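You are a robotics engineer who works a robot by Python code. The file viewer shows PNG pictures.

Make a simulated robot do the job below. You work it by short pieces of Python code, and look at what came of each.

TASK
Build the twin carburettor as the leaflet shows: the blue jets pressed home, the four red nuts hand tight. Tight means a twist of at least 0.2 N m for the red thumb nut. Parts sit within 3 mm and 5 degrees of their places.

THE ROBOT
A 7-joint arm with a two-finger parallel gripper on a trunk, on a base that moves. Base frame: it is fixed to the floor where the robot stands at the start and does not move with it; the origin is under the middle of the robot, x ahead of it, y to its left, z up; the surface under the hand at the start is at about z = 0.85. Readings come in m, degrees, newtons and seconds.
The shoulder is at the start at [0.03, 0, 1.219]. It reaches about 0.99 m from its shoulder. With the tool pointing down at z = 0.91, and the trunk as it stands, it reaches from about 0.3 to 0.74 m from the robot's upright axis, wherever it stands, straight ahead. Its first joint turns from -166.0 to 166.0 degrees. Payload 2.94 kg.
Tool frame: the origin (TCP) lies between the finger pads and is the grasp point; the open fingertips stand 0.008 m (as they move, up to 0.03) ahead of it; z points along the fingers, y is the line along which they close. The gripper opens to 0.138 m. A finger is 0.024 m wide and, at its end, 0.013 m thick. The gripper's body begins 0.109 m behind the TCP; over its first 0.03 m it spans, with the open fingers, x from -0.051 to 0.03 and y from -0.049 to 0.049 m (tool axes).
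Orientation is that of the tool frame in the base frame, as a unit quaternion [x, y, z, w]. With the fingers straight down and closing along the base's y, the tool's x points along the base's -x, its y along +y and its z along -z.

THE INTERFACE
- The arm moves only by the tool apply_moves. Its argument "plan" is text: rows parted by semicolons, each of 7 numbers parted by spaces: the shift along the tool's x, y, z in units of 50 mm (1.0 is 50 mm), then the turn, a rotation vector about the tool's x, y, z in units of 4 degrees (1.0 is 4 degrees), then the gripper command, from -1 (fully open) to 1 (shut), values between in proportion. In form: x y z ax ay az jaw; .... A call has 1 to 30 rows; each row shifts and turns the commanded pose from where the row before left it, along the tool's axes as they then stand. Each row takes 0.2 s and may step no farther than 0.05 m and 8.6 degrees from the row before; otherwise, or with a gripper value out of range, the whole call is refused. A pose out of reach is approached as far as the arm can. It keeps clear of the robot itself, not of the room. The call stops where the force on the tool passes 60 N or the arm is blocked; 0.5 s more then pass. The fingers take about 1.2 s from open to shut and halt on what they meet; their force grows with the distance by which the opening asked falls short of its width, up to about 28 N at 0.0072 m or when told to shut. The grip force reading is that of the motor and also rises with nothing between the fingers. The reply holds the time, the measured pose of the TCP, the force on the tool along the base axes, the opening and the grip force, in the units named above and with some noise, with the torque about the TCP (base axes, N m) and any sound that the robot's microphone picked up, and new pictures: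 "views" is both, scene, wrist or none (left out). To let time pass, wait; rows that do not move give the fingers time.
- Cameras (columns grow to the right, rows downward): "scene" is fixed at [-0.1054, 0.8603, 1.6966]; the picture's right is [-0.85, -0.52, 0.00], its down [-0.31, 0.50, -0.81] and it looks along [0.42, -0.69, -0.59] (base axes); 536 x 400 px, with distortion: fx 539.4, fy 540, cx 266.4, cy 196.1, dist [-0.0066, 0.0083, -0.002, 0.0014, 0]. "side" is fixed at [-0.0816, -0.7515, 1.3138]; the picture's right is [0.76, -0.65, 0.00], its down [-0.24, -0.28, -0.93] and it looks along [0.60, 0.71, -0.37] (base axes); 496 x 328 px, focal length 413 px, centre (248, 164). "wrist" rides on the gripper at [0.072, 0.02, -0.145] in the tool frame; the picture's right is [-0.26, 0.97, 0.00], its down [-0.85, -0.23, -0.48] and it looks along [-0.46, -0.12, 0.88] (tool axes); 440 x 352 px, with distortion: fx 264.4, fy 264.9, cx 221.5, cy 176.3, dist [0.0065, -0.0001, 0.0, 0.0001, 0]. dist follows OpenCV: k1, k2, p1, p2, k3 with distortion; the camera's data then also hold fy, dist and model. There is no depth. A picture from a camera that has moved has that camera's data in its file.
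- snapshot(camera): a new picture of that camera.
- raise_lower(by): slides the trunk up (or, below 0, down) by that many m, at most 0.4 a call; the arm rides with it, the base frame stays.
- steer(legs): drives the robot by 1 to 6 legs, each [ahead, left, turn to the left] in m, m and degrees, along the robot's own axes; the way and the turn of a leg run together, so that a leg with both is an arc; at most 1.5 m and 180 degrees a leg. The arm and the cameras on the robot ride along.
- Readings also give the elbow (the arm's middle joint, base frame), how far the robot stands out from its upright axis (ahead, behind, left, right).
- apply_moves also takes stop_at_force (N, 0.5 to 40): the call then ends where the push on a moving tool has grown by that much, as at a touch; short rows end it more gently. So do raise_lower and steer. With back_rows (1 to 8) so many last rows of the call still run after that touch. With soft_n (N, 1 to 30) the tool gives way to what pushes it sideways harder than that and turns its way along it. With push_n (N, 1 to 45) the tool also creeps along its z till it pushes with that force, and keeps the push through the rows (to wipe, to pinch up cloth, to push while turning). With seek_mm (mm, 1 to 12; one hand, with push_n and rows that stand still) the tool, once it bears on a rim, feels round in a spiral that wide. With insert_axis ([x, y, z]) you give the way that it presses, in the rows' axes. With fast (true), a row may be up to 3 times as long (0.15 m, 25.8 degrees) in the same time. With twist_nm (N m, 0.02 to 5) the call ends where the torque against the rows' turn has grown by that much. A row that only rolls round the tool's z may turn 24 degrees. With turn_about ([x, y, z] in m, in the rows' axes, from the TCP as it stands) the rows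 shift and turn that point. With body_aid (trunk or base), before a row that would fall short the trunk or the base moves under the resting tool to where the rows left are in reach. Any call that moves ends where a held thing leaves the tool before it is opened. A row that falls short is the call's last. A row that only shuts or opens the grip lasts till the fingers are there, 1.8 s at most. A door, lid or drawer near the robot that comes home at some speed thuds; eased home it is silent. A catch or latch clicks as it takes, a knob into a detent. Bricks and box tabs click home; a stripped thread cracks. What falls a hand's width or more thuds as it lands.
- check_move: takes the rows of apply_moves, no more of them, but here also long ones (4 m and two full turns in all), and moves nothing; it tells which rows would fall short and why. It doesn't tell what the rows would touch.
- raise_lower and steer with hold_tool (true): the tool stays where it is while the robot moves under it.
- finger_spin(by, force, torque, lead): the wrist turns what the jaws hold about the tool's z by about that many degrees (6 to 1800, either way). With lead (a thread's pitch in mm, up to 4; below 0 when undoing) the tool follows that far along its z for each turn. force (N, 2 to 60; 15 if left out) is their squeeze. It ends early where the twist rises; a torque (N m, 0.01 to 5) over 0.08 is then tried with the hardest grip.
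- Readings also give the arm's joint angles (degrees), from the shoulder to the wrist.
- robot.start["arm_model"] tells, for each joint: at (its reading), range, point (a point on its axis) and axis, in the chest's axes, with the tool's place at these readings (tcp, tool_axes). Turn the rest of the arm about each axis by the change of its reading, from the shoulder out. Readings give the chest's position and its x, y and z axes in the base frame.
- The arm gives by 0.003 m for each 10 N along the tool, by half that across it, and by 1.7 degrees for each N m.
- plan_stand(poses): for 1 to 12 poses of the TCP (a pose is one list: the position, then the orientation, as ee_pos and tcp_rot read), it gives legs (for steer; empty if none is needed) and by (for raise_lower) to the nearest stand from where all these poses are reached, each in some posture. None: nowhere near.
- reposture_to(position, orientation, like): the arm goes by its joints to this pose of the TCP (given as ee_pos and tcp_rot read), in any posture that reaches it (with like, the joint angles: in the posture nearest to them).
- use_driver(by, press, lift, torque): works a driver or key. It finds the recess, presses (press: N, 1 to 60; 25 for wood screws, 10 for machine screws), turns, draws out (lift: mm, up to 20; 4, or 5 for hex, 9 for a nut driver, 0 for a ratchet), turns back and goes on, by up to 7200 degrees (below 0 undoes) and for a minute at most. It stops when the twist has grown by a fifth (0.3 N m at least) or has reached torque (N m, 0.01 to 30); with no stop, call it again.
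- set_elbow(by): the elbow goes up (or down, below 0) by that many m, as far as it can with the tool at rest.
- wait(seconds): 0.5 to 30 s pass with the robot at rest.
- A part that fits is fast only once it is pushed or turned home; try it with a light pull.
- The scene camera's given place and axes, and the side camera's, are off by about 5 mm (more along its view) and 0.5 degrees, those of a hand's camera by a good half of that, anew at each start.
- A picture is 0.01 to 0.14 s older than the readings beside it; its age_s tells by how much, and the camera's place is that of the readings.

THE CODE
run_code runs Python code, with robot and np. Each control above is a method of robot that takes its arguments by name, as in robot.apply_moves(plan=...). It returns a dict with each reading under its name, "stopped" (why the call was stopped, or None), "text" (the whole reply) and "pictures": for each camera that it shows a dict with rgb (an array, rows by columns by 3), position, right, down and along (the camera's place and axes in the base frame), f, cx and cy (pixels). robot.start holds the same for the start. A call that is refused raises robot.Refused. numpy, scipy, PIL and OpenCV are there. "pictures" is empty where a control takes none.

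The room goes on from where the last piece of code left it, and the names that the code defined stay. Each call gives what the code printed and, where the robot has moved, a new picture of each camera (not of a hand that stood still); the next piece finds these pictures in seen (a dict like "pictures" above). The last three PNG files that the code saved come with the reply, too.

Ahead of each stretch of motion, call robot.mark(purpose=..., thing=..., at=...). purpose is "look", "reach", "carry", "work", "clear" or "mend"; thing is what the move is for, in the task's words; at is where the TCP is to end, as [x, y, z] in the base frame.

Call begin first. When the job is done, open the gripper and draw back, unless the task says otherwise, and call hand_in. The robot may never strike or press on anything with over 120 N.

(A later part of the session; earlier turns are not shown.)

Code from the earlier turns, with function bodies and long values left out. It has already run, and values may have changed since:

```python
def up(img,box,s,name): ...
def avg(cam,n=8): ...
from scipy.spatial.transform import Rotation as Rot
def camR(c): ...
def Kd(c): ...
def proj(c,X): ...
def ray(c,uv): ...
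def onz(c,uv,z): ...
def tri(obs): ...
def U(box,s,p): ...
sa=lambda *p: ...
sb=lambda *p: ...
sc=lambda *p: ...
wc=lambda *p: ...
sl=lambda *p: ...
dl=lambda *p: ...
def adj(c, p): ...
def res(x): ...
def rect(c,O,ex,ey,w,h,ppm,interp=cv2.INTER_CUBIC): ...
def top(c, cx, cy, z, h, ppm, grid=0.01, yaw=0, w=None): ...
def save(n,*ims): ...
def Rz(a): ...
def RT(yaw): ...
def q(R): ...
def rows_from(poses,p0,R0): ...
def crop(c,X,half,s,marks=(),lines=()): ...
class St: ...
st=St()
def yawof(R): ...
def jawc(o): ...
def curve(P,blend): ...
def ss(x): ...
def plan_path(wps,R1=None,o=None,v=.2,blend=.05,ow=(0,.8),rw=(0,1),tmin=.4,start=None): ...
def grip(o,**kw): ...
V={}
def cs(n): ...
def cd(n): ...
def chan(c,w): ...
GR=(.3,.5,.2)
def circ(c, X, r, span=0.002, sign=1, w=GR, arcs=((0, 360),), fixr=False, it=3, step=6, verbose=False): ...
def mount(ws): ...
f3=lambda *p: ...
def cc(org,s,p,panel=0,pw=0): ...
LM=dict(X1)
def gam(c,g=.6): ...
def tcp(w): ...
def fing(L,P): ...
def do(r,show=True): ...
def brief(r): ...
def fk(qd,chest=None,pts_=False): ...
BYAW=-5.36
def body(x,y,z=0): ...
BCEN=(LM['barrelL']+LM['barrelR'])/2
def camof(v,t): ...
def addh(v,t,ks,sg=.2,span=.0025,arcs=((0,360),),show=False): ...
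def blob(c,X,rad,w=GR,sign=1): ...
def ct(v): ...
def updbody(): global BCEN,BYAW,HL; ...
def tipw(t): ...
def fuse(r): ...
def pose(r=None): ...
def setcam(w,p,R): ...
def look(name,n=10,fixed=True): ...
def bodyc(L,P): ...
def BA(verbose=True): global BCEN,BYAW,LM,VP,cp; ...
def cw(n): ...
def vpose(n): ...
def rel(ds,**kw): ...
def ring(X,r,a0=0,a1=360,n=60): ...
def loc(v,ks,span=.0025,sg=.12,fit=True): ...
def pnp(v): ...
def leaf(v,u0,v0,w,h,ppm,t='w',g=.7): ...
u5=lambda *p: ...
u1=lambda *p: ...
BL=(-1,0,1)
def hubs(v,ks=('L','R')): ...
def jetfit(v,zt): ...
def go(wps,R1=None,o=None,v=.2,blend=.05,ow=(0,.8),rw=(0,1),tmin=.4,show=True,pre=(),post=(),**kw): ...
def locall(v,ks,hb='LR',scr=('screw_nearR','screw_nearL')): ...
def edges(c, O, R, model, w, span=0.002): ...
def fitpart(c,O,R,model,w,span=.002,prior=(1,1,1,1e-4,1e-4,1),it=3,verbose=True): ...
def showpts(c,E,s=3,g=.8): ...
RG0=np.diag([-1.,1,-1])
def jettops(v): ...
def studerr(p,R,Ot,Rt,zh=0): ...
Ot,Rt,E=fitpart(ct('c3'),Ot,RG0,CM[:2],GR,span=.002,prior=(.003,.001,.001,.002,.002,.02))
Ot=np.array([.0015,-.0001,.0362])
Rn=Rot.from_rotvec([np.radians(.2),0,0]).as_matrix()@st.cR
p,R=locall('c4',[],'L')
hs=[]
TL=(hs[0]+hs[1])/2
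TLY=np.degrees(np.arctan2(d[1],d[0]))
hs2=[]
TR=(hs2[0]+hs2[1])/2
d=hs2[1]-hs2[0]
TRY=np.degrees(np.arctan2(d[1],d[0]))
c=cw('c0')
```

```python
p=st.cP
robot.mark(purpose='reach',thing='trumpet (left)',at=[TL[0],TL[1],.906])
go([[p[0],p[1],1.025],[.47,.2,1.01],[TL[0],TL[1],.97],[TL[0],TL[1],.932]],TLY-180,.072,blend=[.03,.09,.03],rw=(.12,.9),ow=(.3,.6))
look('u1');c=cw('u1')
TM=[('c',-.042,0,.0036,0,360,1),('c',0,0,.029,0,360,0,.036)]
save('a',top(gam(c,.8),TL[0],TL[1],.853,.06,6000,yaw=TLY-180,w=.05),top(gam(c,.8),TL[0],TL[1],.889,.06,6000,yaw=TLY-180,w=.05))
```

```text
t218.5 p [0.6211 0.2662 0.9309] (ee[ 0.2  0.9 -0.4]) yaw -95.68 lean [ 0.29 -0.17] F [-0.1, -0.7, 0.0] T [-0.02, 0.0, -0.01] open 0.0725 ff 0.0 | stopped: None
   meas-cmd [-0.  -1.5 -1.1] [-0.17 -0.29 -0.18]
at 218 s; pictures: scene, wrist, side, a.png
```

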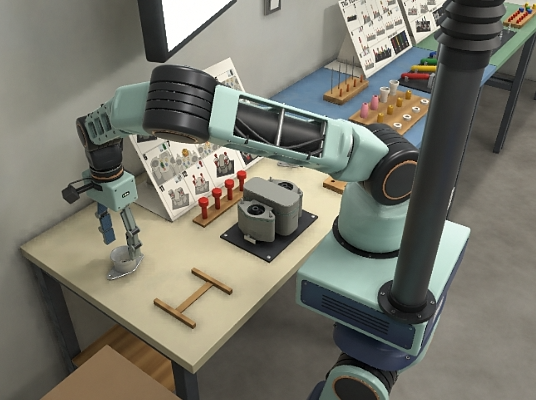

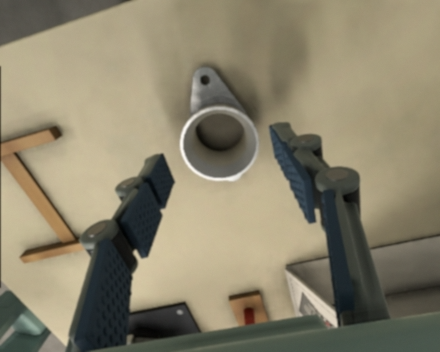

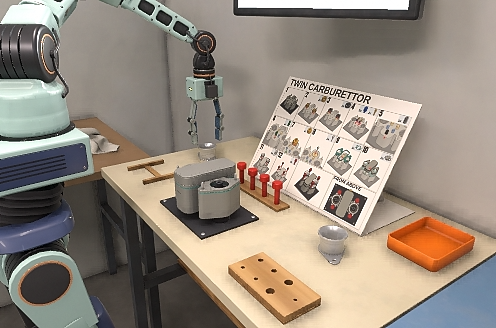

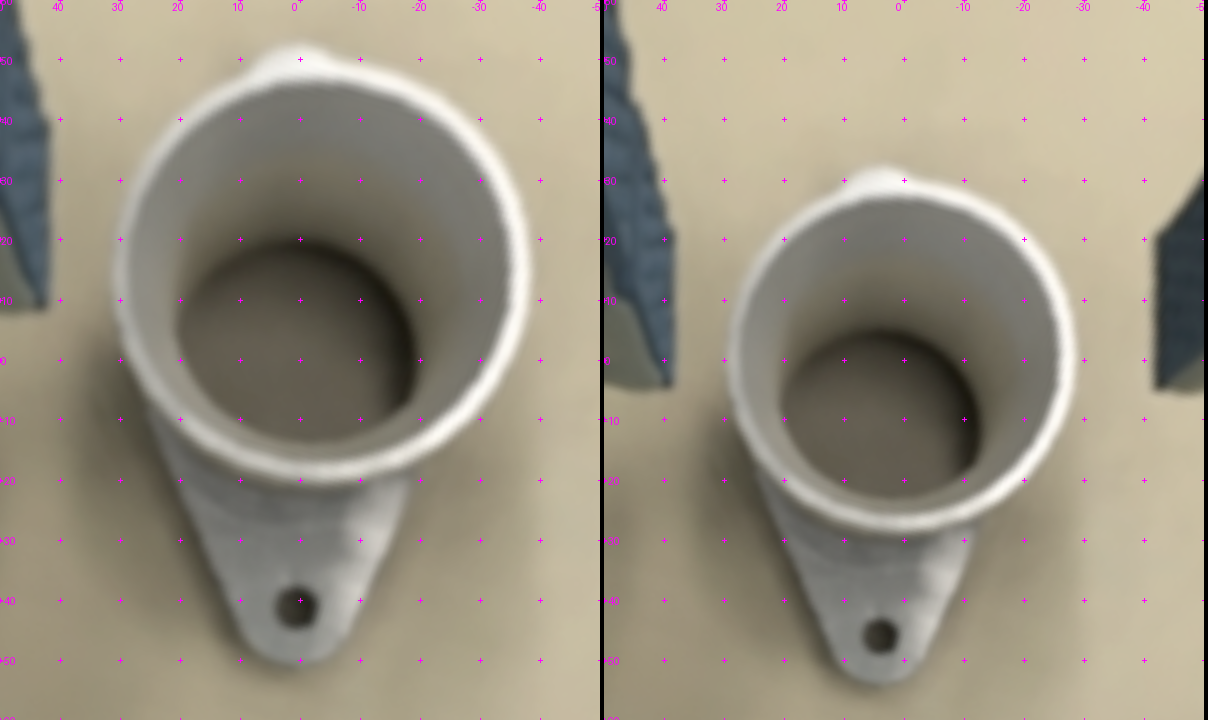

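```python
TM=[('c',-.042,0,.0036,0,360,1),('c',0,0,.0267,0,360,1,.0358),('c',0,0,.02,-60,60,1,-.003)]
O,Rw,E=fitpart(c,[TL[0],TL[1],.853],Rz(TLY-180),TM,GR,span=.0025,prior=(.003,.003,.001,.002,.002,.05))
p,R=vpose('u1');d=np.r_[O[:2],.907]-(p+[R[0,2]*.02,R[1,2]*.02,0]);print(d,np.degrees(np.arctan2(Rw[1,0],Rw[0,0])))
rel([[d[0],d[1],d[2]/2],d],v=.06,blend=.005)
grip(.051)
look('u2');zg=pose()[0][2]
Ot,Rt,E=fitpart(ct('u2'),[0,0,zg-.853],RG0,TM,GR,span=.003,prior=(.003,.001,.001,.01,.01,.1))
save('a',showpts(ct('u2'),E))
```

```text
fit [0.6219 0.2668 0.8542] rot [-0.   -0.72  0.27] dr -0.13 n 104 rms 0.22 [(np.int64(0), 0.04), (np.int64(1), -0.11), (np.int64(2), 0.36)]
[ 0.0007  0.0007 -0.0239] -95.23108967449562
t219.3 p [0.621  0.2685 0.9066] (ee[-0.1 -1.5  0.2]) yaw -95.66 lean [ 0.28 -0.17] F [0.4, 0.2, 0.8] T [-0.02, 0.0, 0.01] open 0.0725 ff 0.0 | stopped: None
   meas-cmd [-0.8  0.2 -1.5] [-0.16 -0.28 -0.15]
t220.3 p [0.6209 0.2685 0.9069] (ee[-0.1 -1.5  0.1]) yaw -95.70 lean [ 0.36 -0.13] F [0.3, -0.3, 0.7] T [-0.01, -0.03, 0.04] open 0.0584 ff 24.3 | stopped: None
   > mean force: [0.05, 0.03, 0.22]
fit [-0.0007  0.0002  0.0525] rot [-0.14 -0.66  0.52] dr -0.14 n 95 rms 0.27 [(np.int64(0), 0.06), (np.int64(1), -0.09), (np.int64(2), 0.29)]
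at 220 s; pictures: scene, wrist, side, a.png
```

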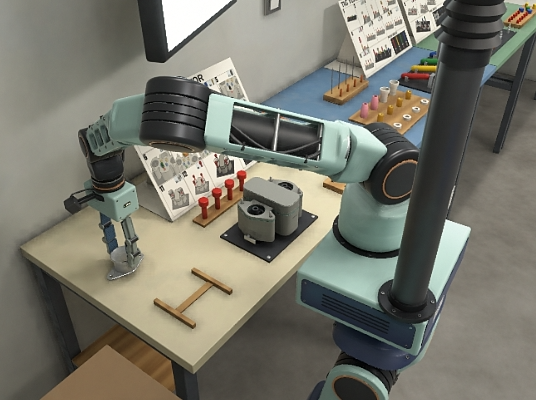

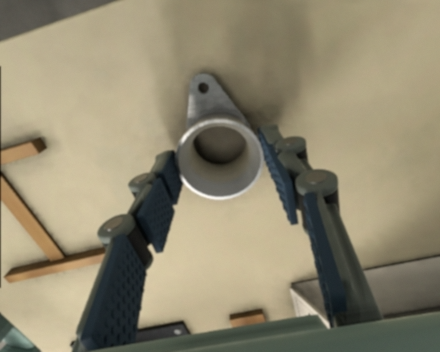

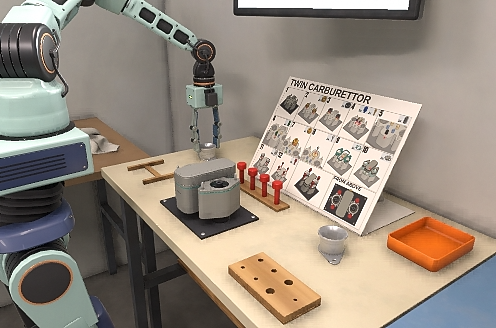

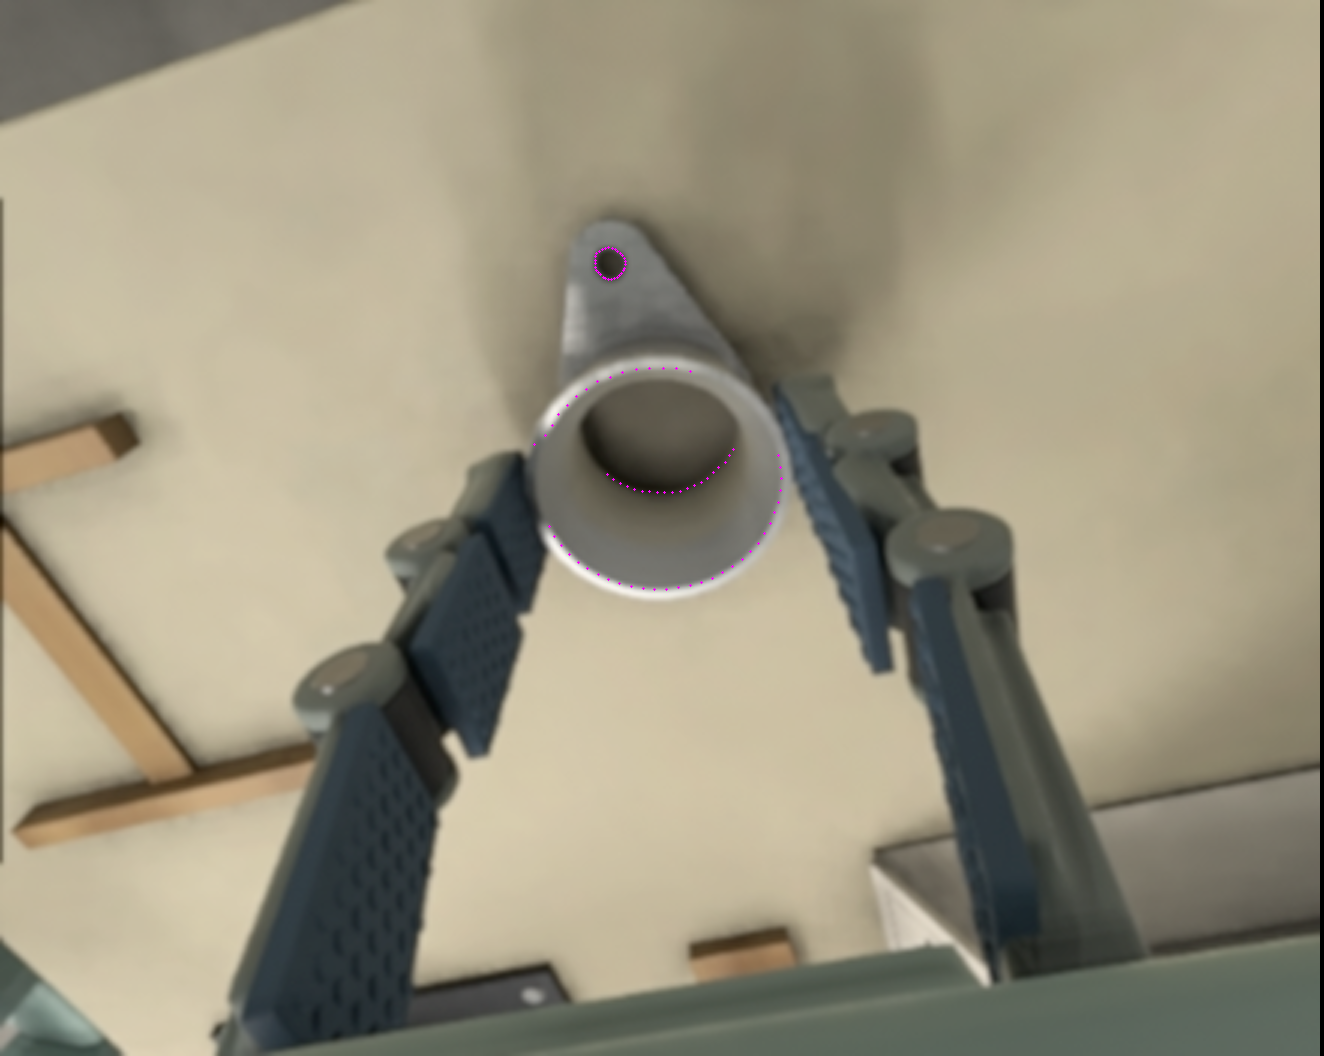

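```python
import inspect
print(st.cP, yawof(st.cR), st.jaw, Ot, Rt, TM if len(str(TM))<1500 else 'TM long')
print({k:np.round(v,4) for k,v in LM.items()})
```

```text
[0.6218 0.2683 0.9081] -95.50297181091157 0.051 [-0.0007  0.0002  0.0525] [[-0.9999  0.0091  0.0116]
 [ 0.0091  1.      0.0024]
 [-0.0115  0.0025 -0.9999]] [('c', -0.042, 0, 0.0036, 0, 360, 1), ('c', 0, 0, 0.0267, 0, 360, 1, 0.0358), ('c', 0, 0, 0.02, -60, 60, 1, -0.003)]
{'screw_nearR': array([ 0.341 , -0.1158,  0.8562]), 'screw_nearL': array([0.3584, 0.0735, 0.8561]), 'screw_farR': array([ 0.4705, -0.1278,  0.8563]), 'blue1': array([ 0.3223, -0.2693,  0.8786]), 'blue2': array([ 0.3185, -0.3089,  0.8785]), 'tube1': array([ 0.3615, -0.273 ,  0.9023]), 'tube2': array([ 0.358 , -0.3127,  0.9024]), 'green': array([ 0.3546, -0.3522,  0.8855]), 'needle': array([ 0.3328, -0.3898,  0.8922]), 'spring': array([ 0.3143, -0.3487,  0.8801]), 'float': array([ 0.4143, -0.4252,  0.8877]), 'ventR': array([ 0.5017, -0.4504,  0.8772]), 'ventL': array([0.5918, 0.1466, 0.8772]), 'auxN': array([ 0.3878, -0.1826,  0.8794]), 'auxF': array([ 0.5026, -0.2049,  0.8794]), 'trumpR': array([ 0.509 , -0.3217,  0.8892]), 'trumpL': array([0.622 , 0.2667, 0.8892]), 'nut4': array([ 0.5561, -0.1161,  0.9119]), 'nut3': array([ 0.5608, -0.0662,  0.9118]), 'nut2': array([ 0.5656, -0.0164,  0.9118]), 'nut1': array([0.5705, 0.0341, 0.9118]), 'barrelR': array([ 0.4096, -0.0846,  0.9334]), 'barrelL': array([0.4202, 0.0309, 0.9334]), 'bowl': array([ 0.4548, -0.0306,  0.9334]), 'pump': array([ 0.3641, -0.0222,  0.9334]), 'leafTL': array([0.7821, 0.0718, 1.1136]), 'leafTR': array([ 0.743 , -0.3456,  1.1136]), 'leafBR': array([ 0.5951, -0.331 ,  0.8523]), 'trumpRh1': array([ 0.4797, -0.352 ,  0.8533]), '_f': array([ 0.0118,  0.0003, -0.    ]), '_z': array([0.0076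, 0.0278, 0.03  ]), 'jetR': array([ 0.3866, -0.0403,  0.9334]), 'jetL': array([ 0.3895, -0.0085,  0.9334]), 'tubeR': array([ 0.4154, -0.043 ,  0.9334]), 'tubeL': array([ 0.4183, -0.0111,  0.9334]), '_B': array([ 0.4149, -0.0269,  0.9334]), '_y': array([-0.0092,  0.    ,  0.    ]), 'hubL': array([0.421 , 0.0317, 0.9457]), 'hubR': array([ 0.4094, -0.0843,  0.9455]), 'neck': array([ 0.4541, -0.0312,  0.9458]), 'topjetL': array([ 0.3895, -0.0085,  0.9469]), 'topjetR': array([ 0.3866, -0.0403,  0.9469])}
at 220 s; pictures: none, as the robot has not moved
```

```python
v=look('tl_grip2')
from PIL import Image
import cv2
def up(im,s): return cv2.resize(np.clip(im,0,255).astype(np.uint8),None,fx=s,fy=s,interpolation=cv2.INTER_CUBIC)
Image.fromarray(up(v['s']['rgb'],2)).save('a.png');Image.fromarray(up(v['d']['rgb'],2)).save('b.png');Image.fromarray(up(v['w']['rgb'],2)).save('c.png')
print(list(V.keys()))
```

```text
['start', 'v1', 'v2', 'v3', 'v4', 'v5', 'v6', 'v7', 'v8', 'v9', 'a1', 'a2', 'a3', 'a4', 'a5', 'a6', 'a7', 'j1', 'j2', 'j3', 'j4', 'j5', 'j6', 'j7', 'j8', 'j9', 'j10', 'j11', 'j12', 'j13', 'j14', 'j15', 't1', 't2', 't3', 't4', 't5', 't6', 't7', 's1', 's2', 's3', 's4', 's5', 'g1', 'g2', 'g3', 'g4', 'f1', 'f2', 'f3', 'f4', 'n1', 'n2', 'n3', 'n4', 'n5', 'k1', 'k2', 'k3', 'k4', 'k5', 'k6', 'k7', 'c0', 'c1', 'c2', 'c3', 'c4', 'u1', 'u2', 'tl_grip2']
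at 220 s; pictures: a.png, b.png, c.png
```

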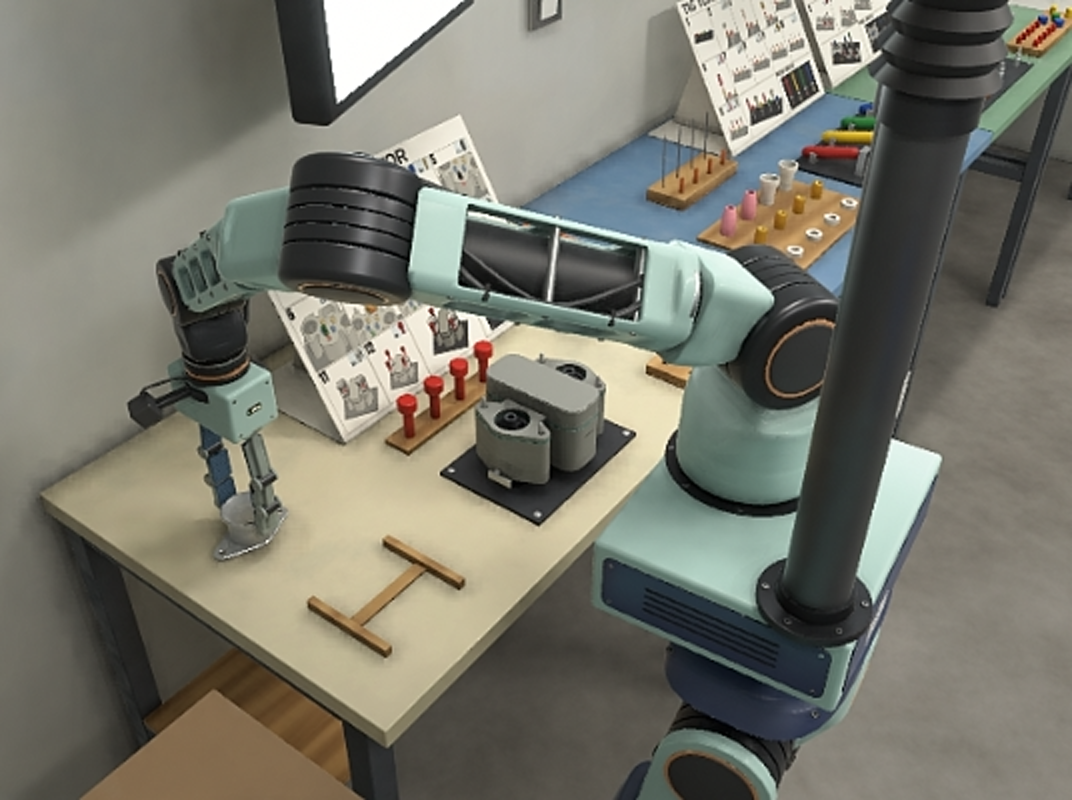

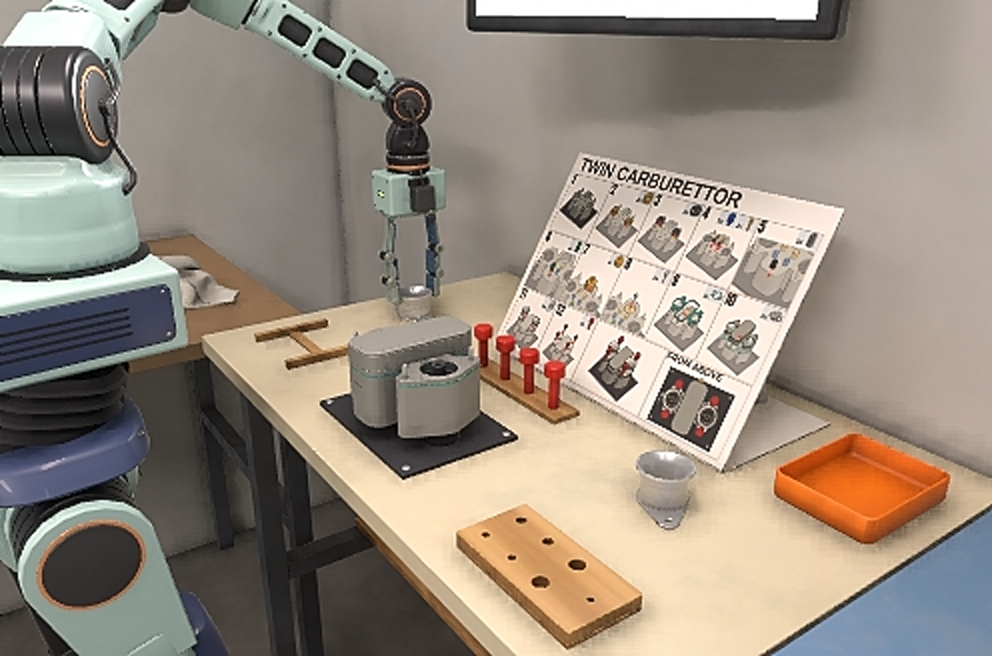

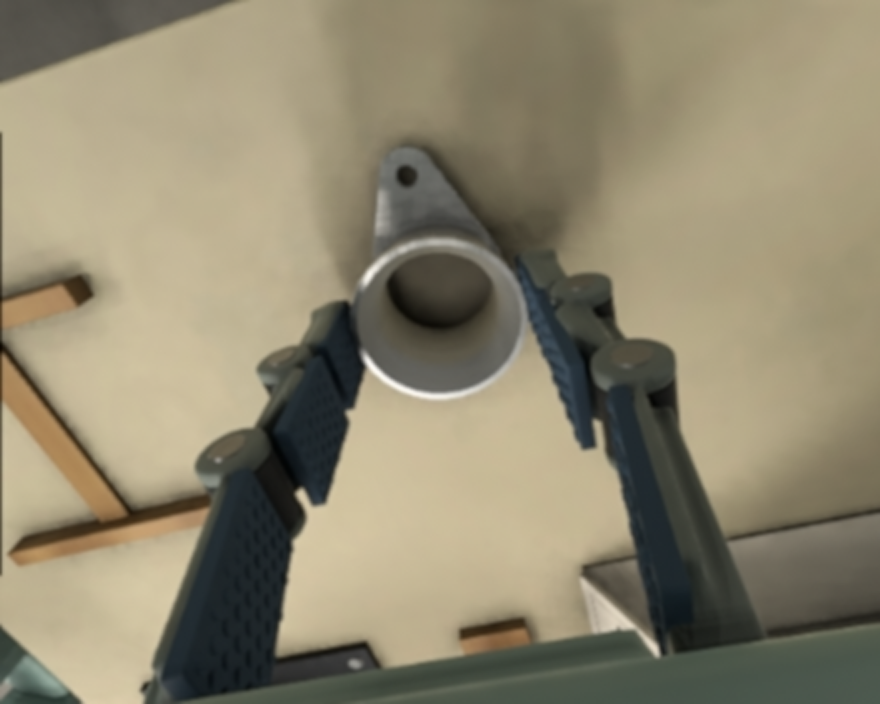

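```python
yw=BYAW-.5
Rh=RT(yw)
tgt=body(0,.058,0); tgt[:2]-=(Rh@Ot)[:2]; tgt[2]=1.017
print(tgt)
robot.mark(purpose='carry',thing='left trumpet',at=[float(tgt[0]),float(tgt[1]),.997])
r=go([[.615,.266,.95],[.50,.21,1.025],[tgt[0]+.005,tgt[1]+.03,1.035],tgt],R1=yw,v=.2,rw=(.1,.85),blend=.05)
v=look('u3')
save('a',up(v['w']['rgb'],2));save('b',crop(cs('u3'),tgt-[0,0,.04],60,6),crop(cd('u3'),tgt-[0,0,.04],60,6))
```

```text
[0.4195 0.0308 1.017 ]
t225.8 p [0.4189 0.0309 1.0161] (ee[ 0.1  1.4 -0.3]) yaw -5.96 lean [ 0.05 -0.02] F [0.4, -0.9, -1.1] T [0.03, 0.01, 0.01] open 0.0584 ff 24.8 | stopped: None
   meas-cmd [-0.6  0.1 -0.9] [-0.02 -0.05 -0.19]
at 226 s; pictures: scene, wrist, side, a.png, b.png
```

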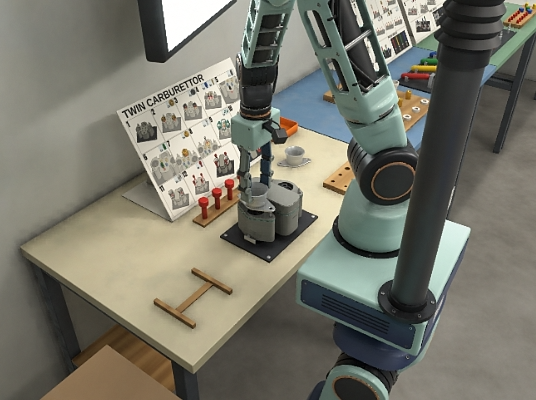

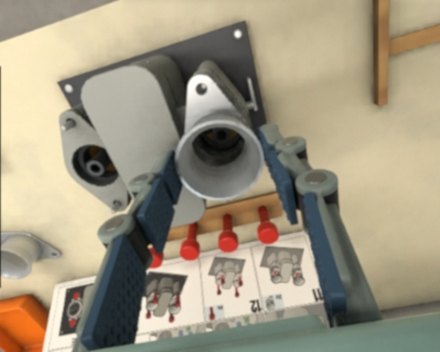

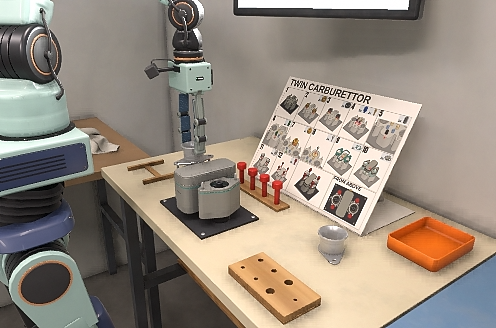

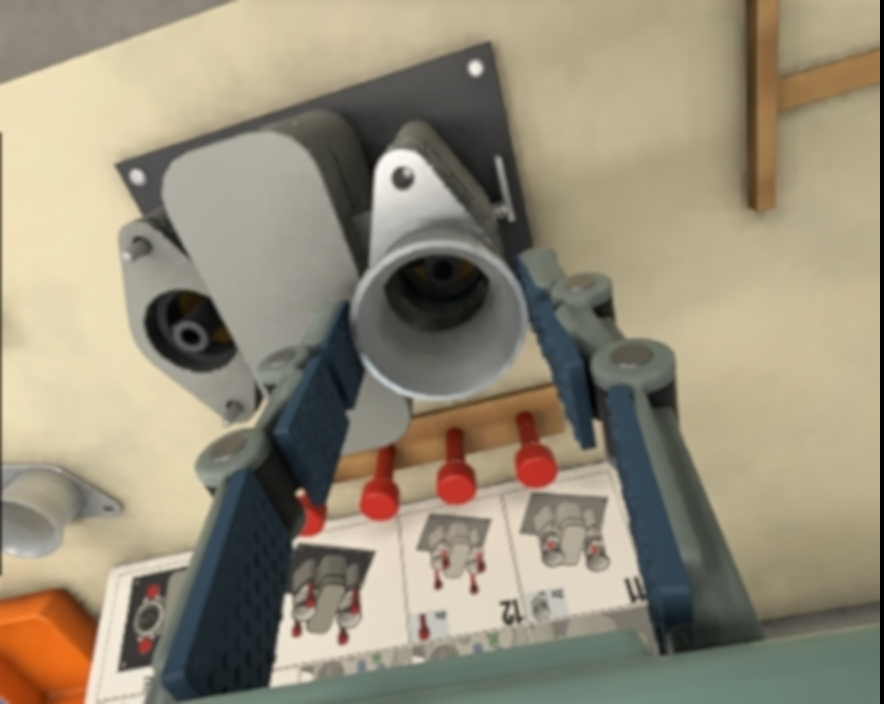

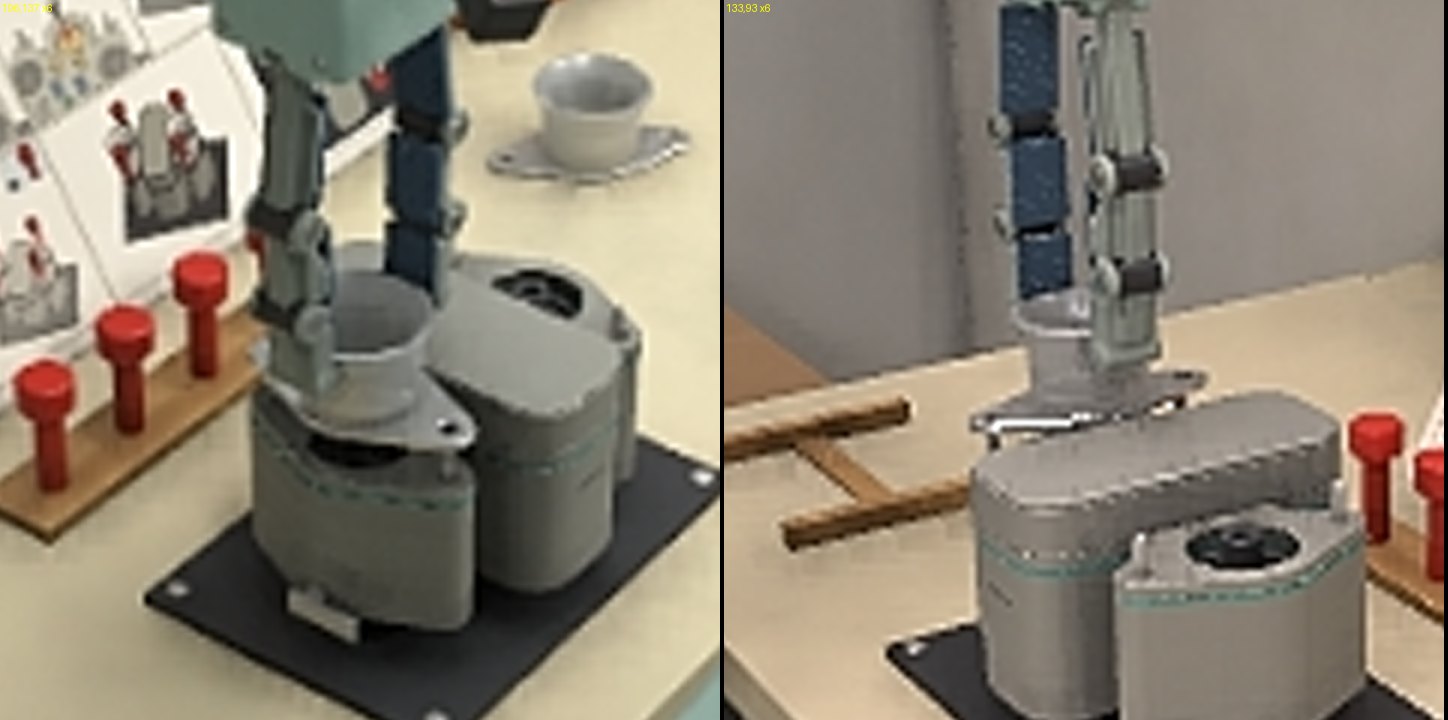

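```python
p,R=locall('u3',[],hb='LR')
print(p,yawof(R),pose()[0])
Ot2,Rt2,E=fitpart(ct('u3'),Ot,Rt,TM,GR,span=.0015)
print(Rt2)
def trerr(p,R,Ot,Rt,sy):
    Rw=R@Rt
    for sx in(1,-1):
        h=p+R@(Ot+Rt@[sx*.042,0,0]); s=min([body(.042,sy*.058,0),body(-.042,sy*.058,0)],key=lambda b:np.linalg.norm(b-h));print(sx,np.round((h-s)*1000,2),end='  ')
    e=p+R@Ot-body(0,sy*.058,0)
    print('\ncentre',np.round(e*1000,2),'yaw err %.2f'%(np.degrees(np.arctan2(Rw[1,0],Rw[0,0]))-BYAW),'tilt',np.round(np.degrees(Rw[:2,2]),2));return e
trerr(p,R,Ot2,Rt2,1);trerr(*pose(),Ot2,Rt2,1)
c=cw('u3')
save('a',crop(c,body(-.042,.058,.022),25,14,marks=[body(-.042,.058,.022)]),crop(c,body(0,-.058,.012),60,6,marks=[body(-.042,-.058,.022),body(.042,-.058,.022),LM['hubR']]))
```

```text
screw_nearR [-0.4 -0.8] | screw_nearL [-0.3 -0.4] | hubL d 8.84 [-0.7 -0.1] 60  | hubR d 7.74 [-0.7  0.1] 60  | 

pnp cost 0.7 tcp [0.4194 0.031  1.0164] vis-read [0.48 0.1  0.3 ] vis-cmd [-0.1   0.2  -0.57] lean [ 0.09 -0.02]
[0.4194 0.031  1.0164] -5.901556592985854 [0.4189 0.0309 1.0161]
fit [-0.0008 -0.0001  0.0517] rot [-0.    0.    1.72] dr 0.01 n 98 rms 0.46 [(np.int64(0), 0.29), (np.int64(1), -0.15), (np.int64(2), -0.11)]
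[[-0.9992  0.039   0.0115]
 [ 0.039   0.9992  0.0025]
 [-0.0114  0.0029 -0.9999]]
1 [ 0.17  1.05 31.89]  -1 [-0.01 -1.3  30.79]  
centre [ 0.08 -0.12 31.34] yaw err 1.60 tilt [-0.74  0.22]
1 [-0.35  0.9  31.56]  -1 [-0.52 -1.37 30.52]  
centre [-0.43 -0.24 31.04] yaw err 1.55 tilt [-0.7   0.23]
at 226 s; pictures: a.png
```

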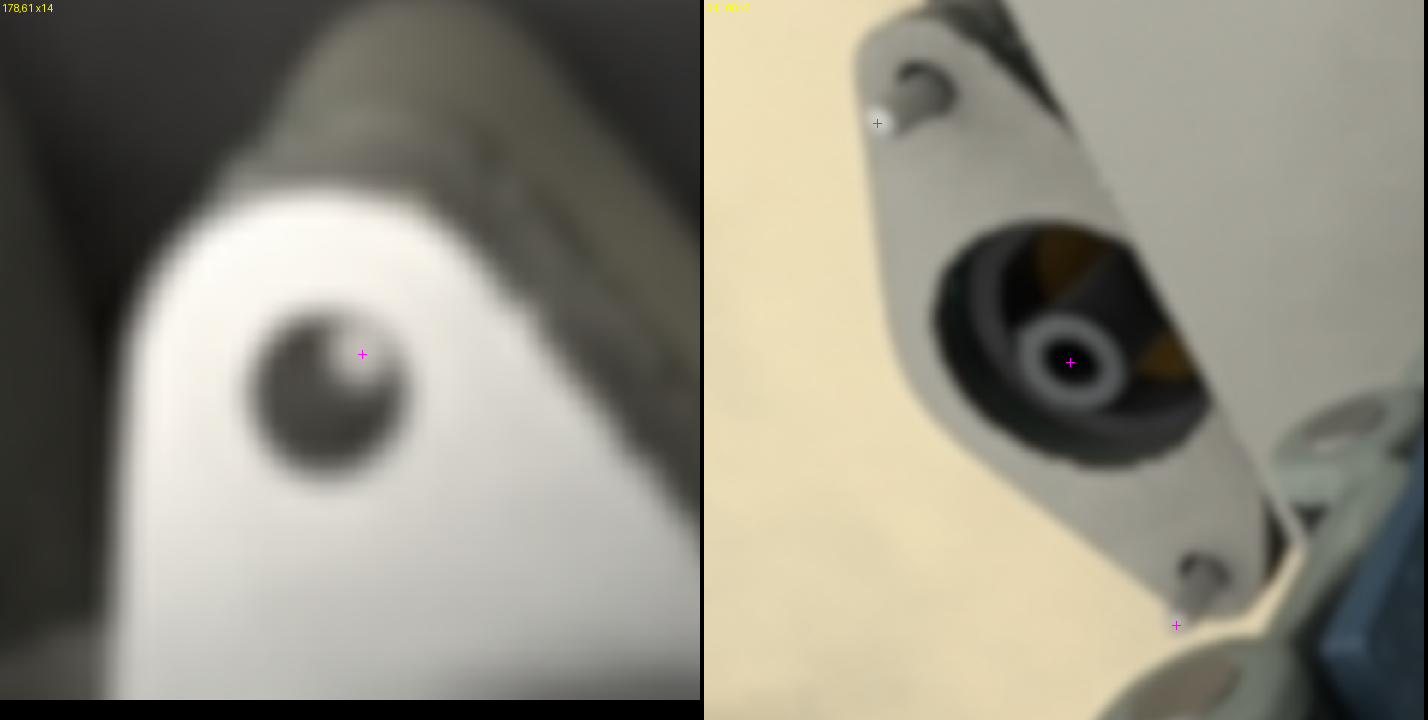

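```python
ims=[]
for vv,O_,R_ in(('tl_grip2',Ot,Rt),('u3',Ot2,Rt2)):
    c=ct(vv);a=np.radians(np.arange(0,360,15));N=np.c_[np.cos(a),np.sin(a),0*a]
    L=[O_+(np.array([-.042,0,0])+.0036*N)@R_.T,O_+(np.array([-.042,0,0])+.009*N)@R_.T,O_+(np.array([0,0,.0358])+.029*N)@R_.T]
    ims.append(crop(c,[205,105],36,10,lines=L))
save('a',*ims)
```

```text
at 226 s; pictures: a.png
```

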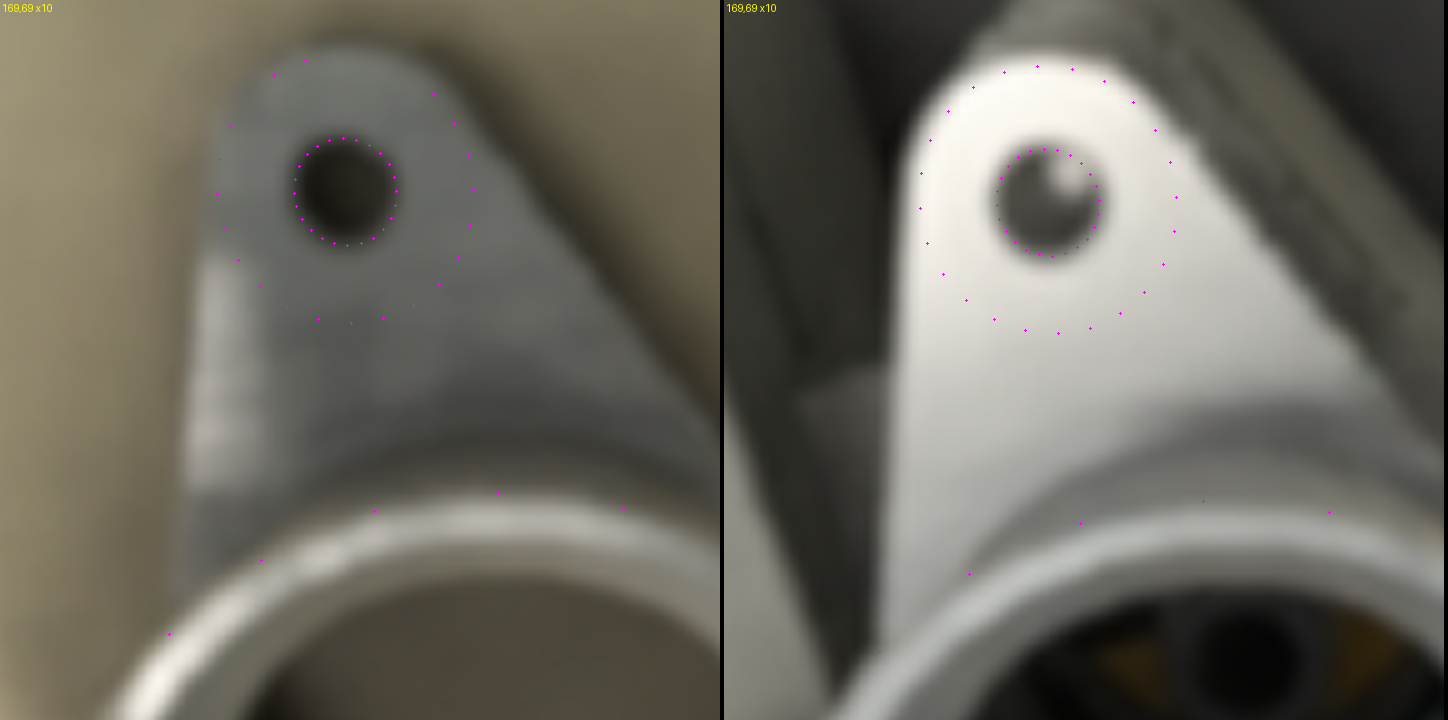

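```python
Ot,Rt=Ot2,Rt2
yw=yawof(st.cR)-1.6
robot.mark(purpose='carry',thing='left trumpet',at=[float(st.cP[0]),float(st.cP[1]),.996])
r=rel([[0,0.0001,-.0225]],R1=yw,rw=(0,.22),v=.025,tmin=1.6,stop_at_force=5)
v=look('u4')
save('a',up(v['w']['rgb'],2));X=body(0,.058,.02);save('b',crop(cs('u4'),X,45,8),crop(cd('u4'),X,45,8))
p,R=locall('u4',[],hb='R')
O3,R3,E=fitpart(ct('u4'),Ot,Rt,TM,GR,span=.0015);trerr(p,R,O3,R3,1)
```

```text
t227.2 p [0.4179 0.0306 1.0105] (ee[-0.5 -0.   0.7]) yaw -7.36 lean [-0.04  0.02] F [-0.7, 1.5, -1.6] T [0.07, 0.0, -0.06] open 0.0584 ff 24.2 | stopped: stopped in row 5: the force on the tool changed by as much as was asked; the commanded pose now lies on the row's line, as far along as the tool got
   > stopped in row 5: the force on the tool changed by as much as was asked; the commanded pose now lies on the row's line, as far along as the tool got
   meas-cmd [-1.6 -0.2 -0. ] [0.02 0.04 0.01]
screw_nearR [-0.5 -0.3] | screw_nearL [-0.5  0.1] | hubR d 7.72 [-0.3 -0.1] 60  | 

pnp cost 0.6 tcp [0.418  0.0309 1.0107] vis-read [0.13 0.3  0.25] vis-cmd [-1.51  0.1   0.25] lean [-0.01  0.06]
fit [-0.0023 -0.0004  0.0535] rot [-0.   -0.   -0.37] dr 0.38 n 97 rms 0.35 [(np.int64(0), -0.22), (np.int64(1), 0.1), (np.int64(2), 0.5)]
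1 [ 0.   -0.68 24.23]  -1 [ 0.03 -0.41 23.29]  
centre [ 0.02 -0.54 23.76] yaw err -0.19 tilt [-0.63  0.17]
at 227 s; pictures: scene, wrist, side, a.png, b.png
```

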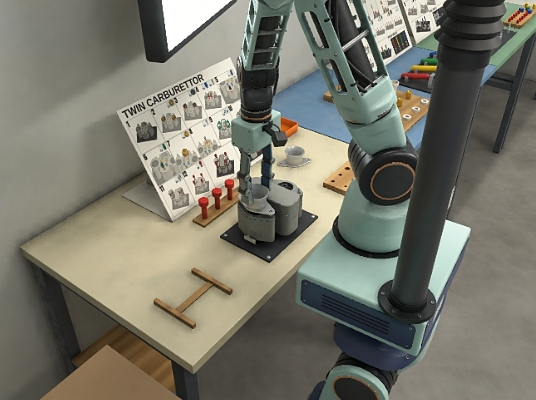

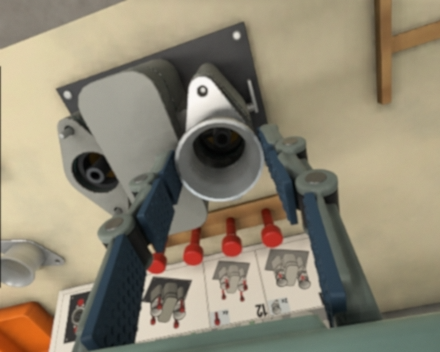

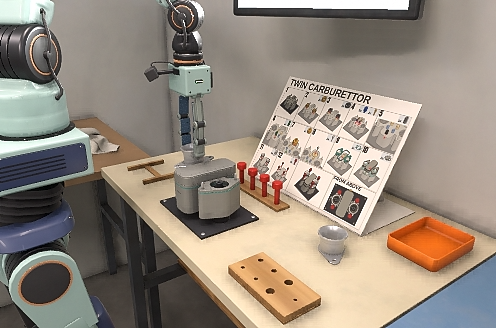

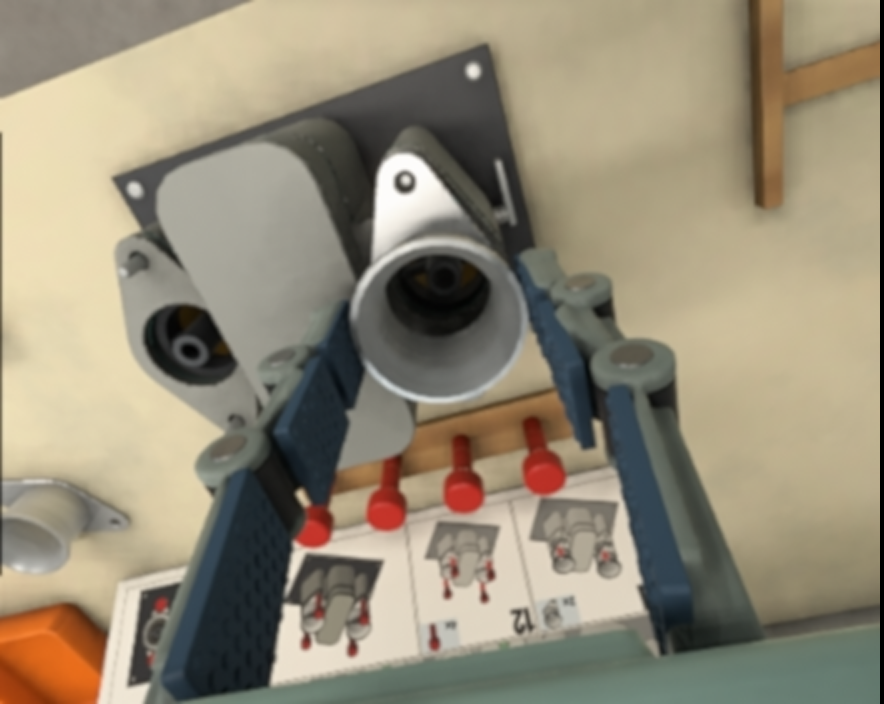

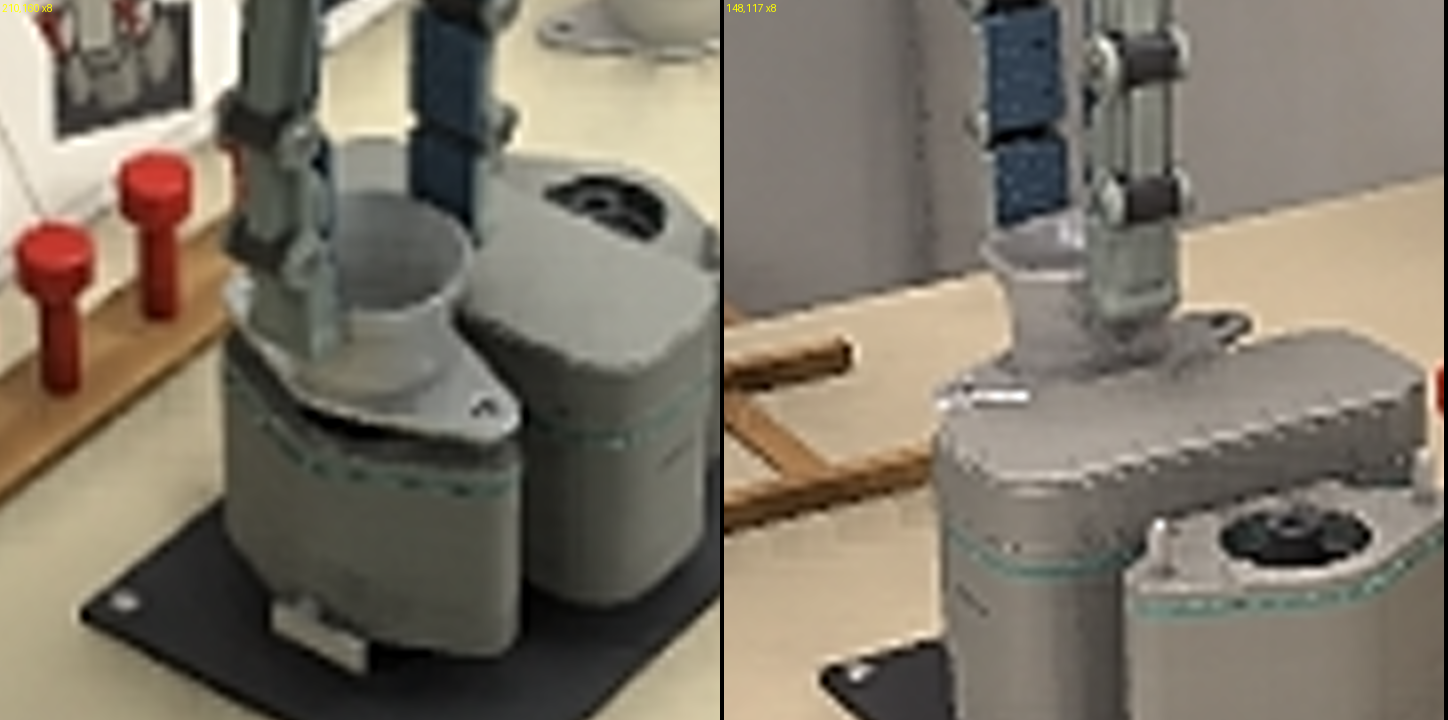

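```python
res={}
for vv in('tl_grip2','u3','u4'):
    print(vv);res[vv]=fitpart(ct(vv),Ot,Rt,TM,GR,span=.002,prior=(1,1,1,1e-4,1,1))
O3,R3,_=res['u4'];trerr(p,R,O3,R3,1)
a=np.radians(np.arange(0,360,10));N=np.c_[np.cos(a),np.sin(a),0*a]
def trl(p,R,O_,R_):
    L=[np.array([sx*.042,0,0])+rr*N[::2] for sx in(1,-1) for rr in(.0036,.01)]+[np.array([0,0,.0358])+.029*N]
    return [p+(O_+l@R_.T)@R.T for l in L]
X=body(0,.058,.025);mk=[body(sx*.042,sy*.058,.022) for sx in(1,-1) for sy in(1,-1)]
save('a',crop(cs('u4'),X,32,11,marks=mk,lines=trl(p,R,O3,R3)),crop(cd('u4'),X,32,11,marks=mk,lines=trl(p,R,O3,R3)))
save('b',crop(cs('u3'),X,32,11,marks=mk,lines=trl(*vpose('u3'),*res['u3'][:2])),crop(cd('u3'),X,32,11,marks=mk,lines=trl(*vpose('u3'),*res['u3'][:2])))
save('c',crop(cw('u4'),[215,135],70,7,marks=mk,lines=trl(p,R,O3,R3)))
```

```text
tl_grip2
fit [-0.0006  0.0002  0.0523] rot [-0.   -0.06 -1.68] dr -0.16 n 95 rms 0.27 [(np.int64(0), 0.06), (np.int64(1), -0.09), (np.int64(2), 0.27)]
u3
fit [-0.0007 -0.0002  0.0525] rot [-0.    1.39 -0.29] dr 0.23 n 98 rms 0.33 [(np.int64(0), 0.07), (np.int64(1), -0.05), (np.int64(2), 0.23)]
u4
fit [-0.0025 -0.0002  0.0525] rot [-0.   -1.66 -0.23] dr 0.13 n 98 rms 0.30 [(np.int64(0), 0.03), (np.int64(1), -0.02), (np.int64(2), 0.22)]
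1 [ 0.18 -0.47 26.5 ]  -1 [ 0.25 -0.41 23.13]  
centre [ 0.22 -0.44 24.82] yaw err -0.05 tilt [-2.28  0.32]
at 227 s; pictures: a.png, b.png, c.png
```

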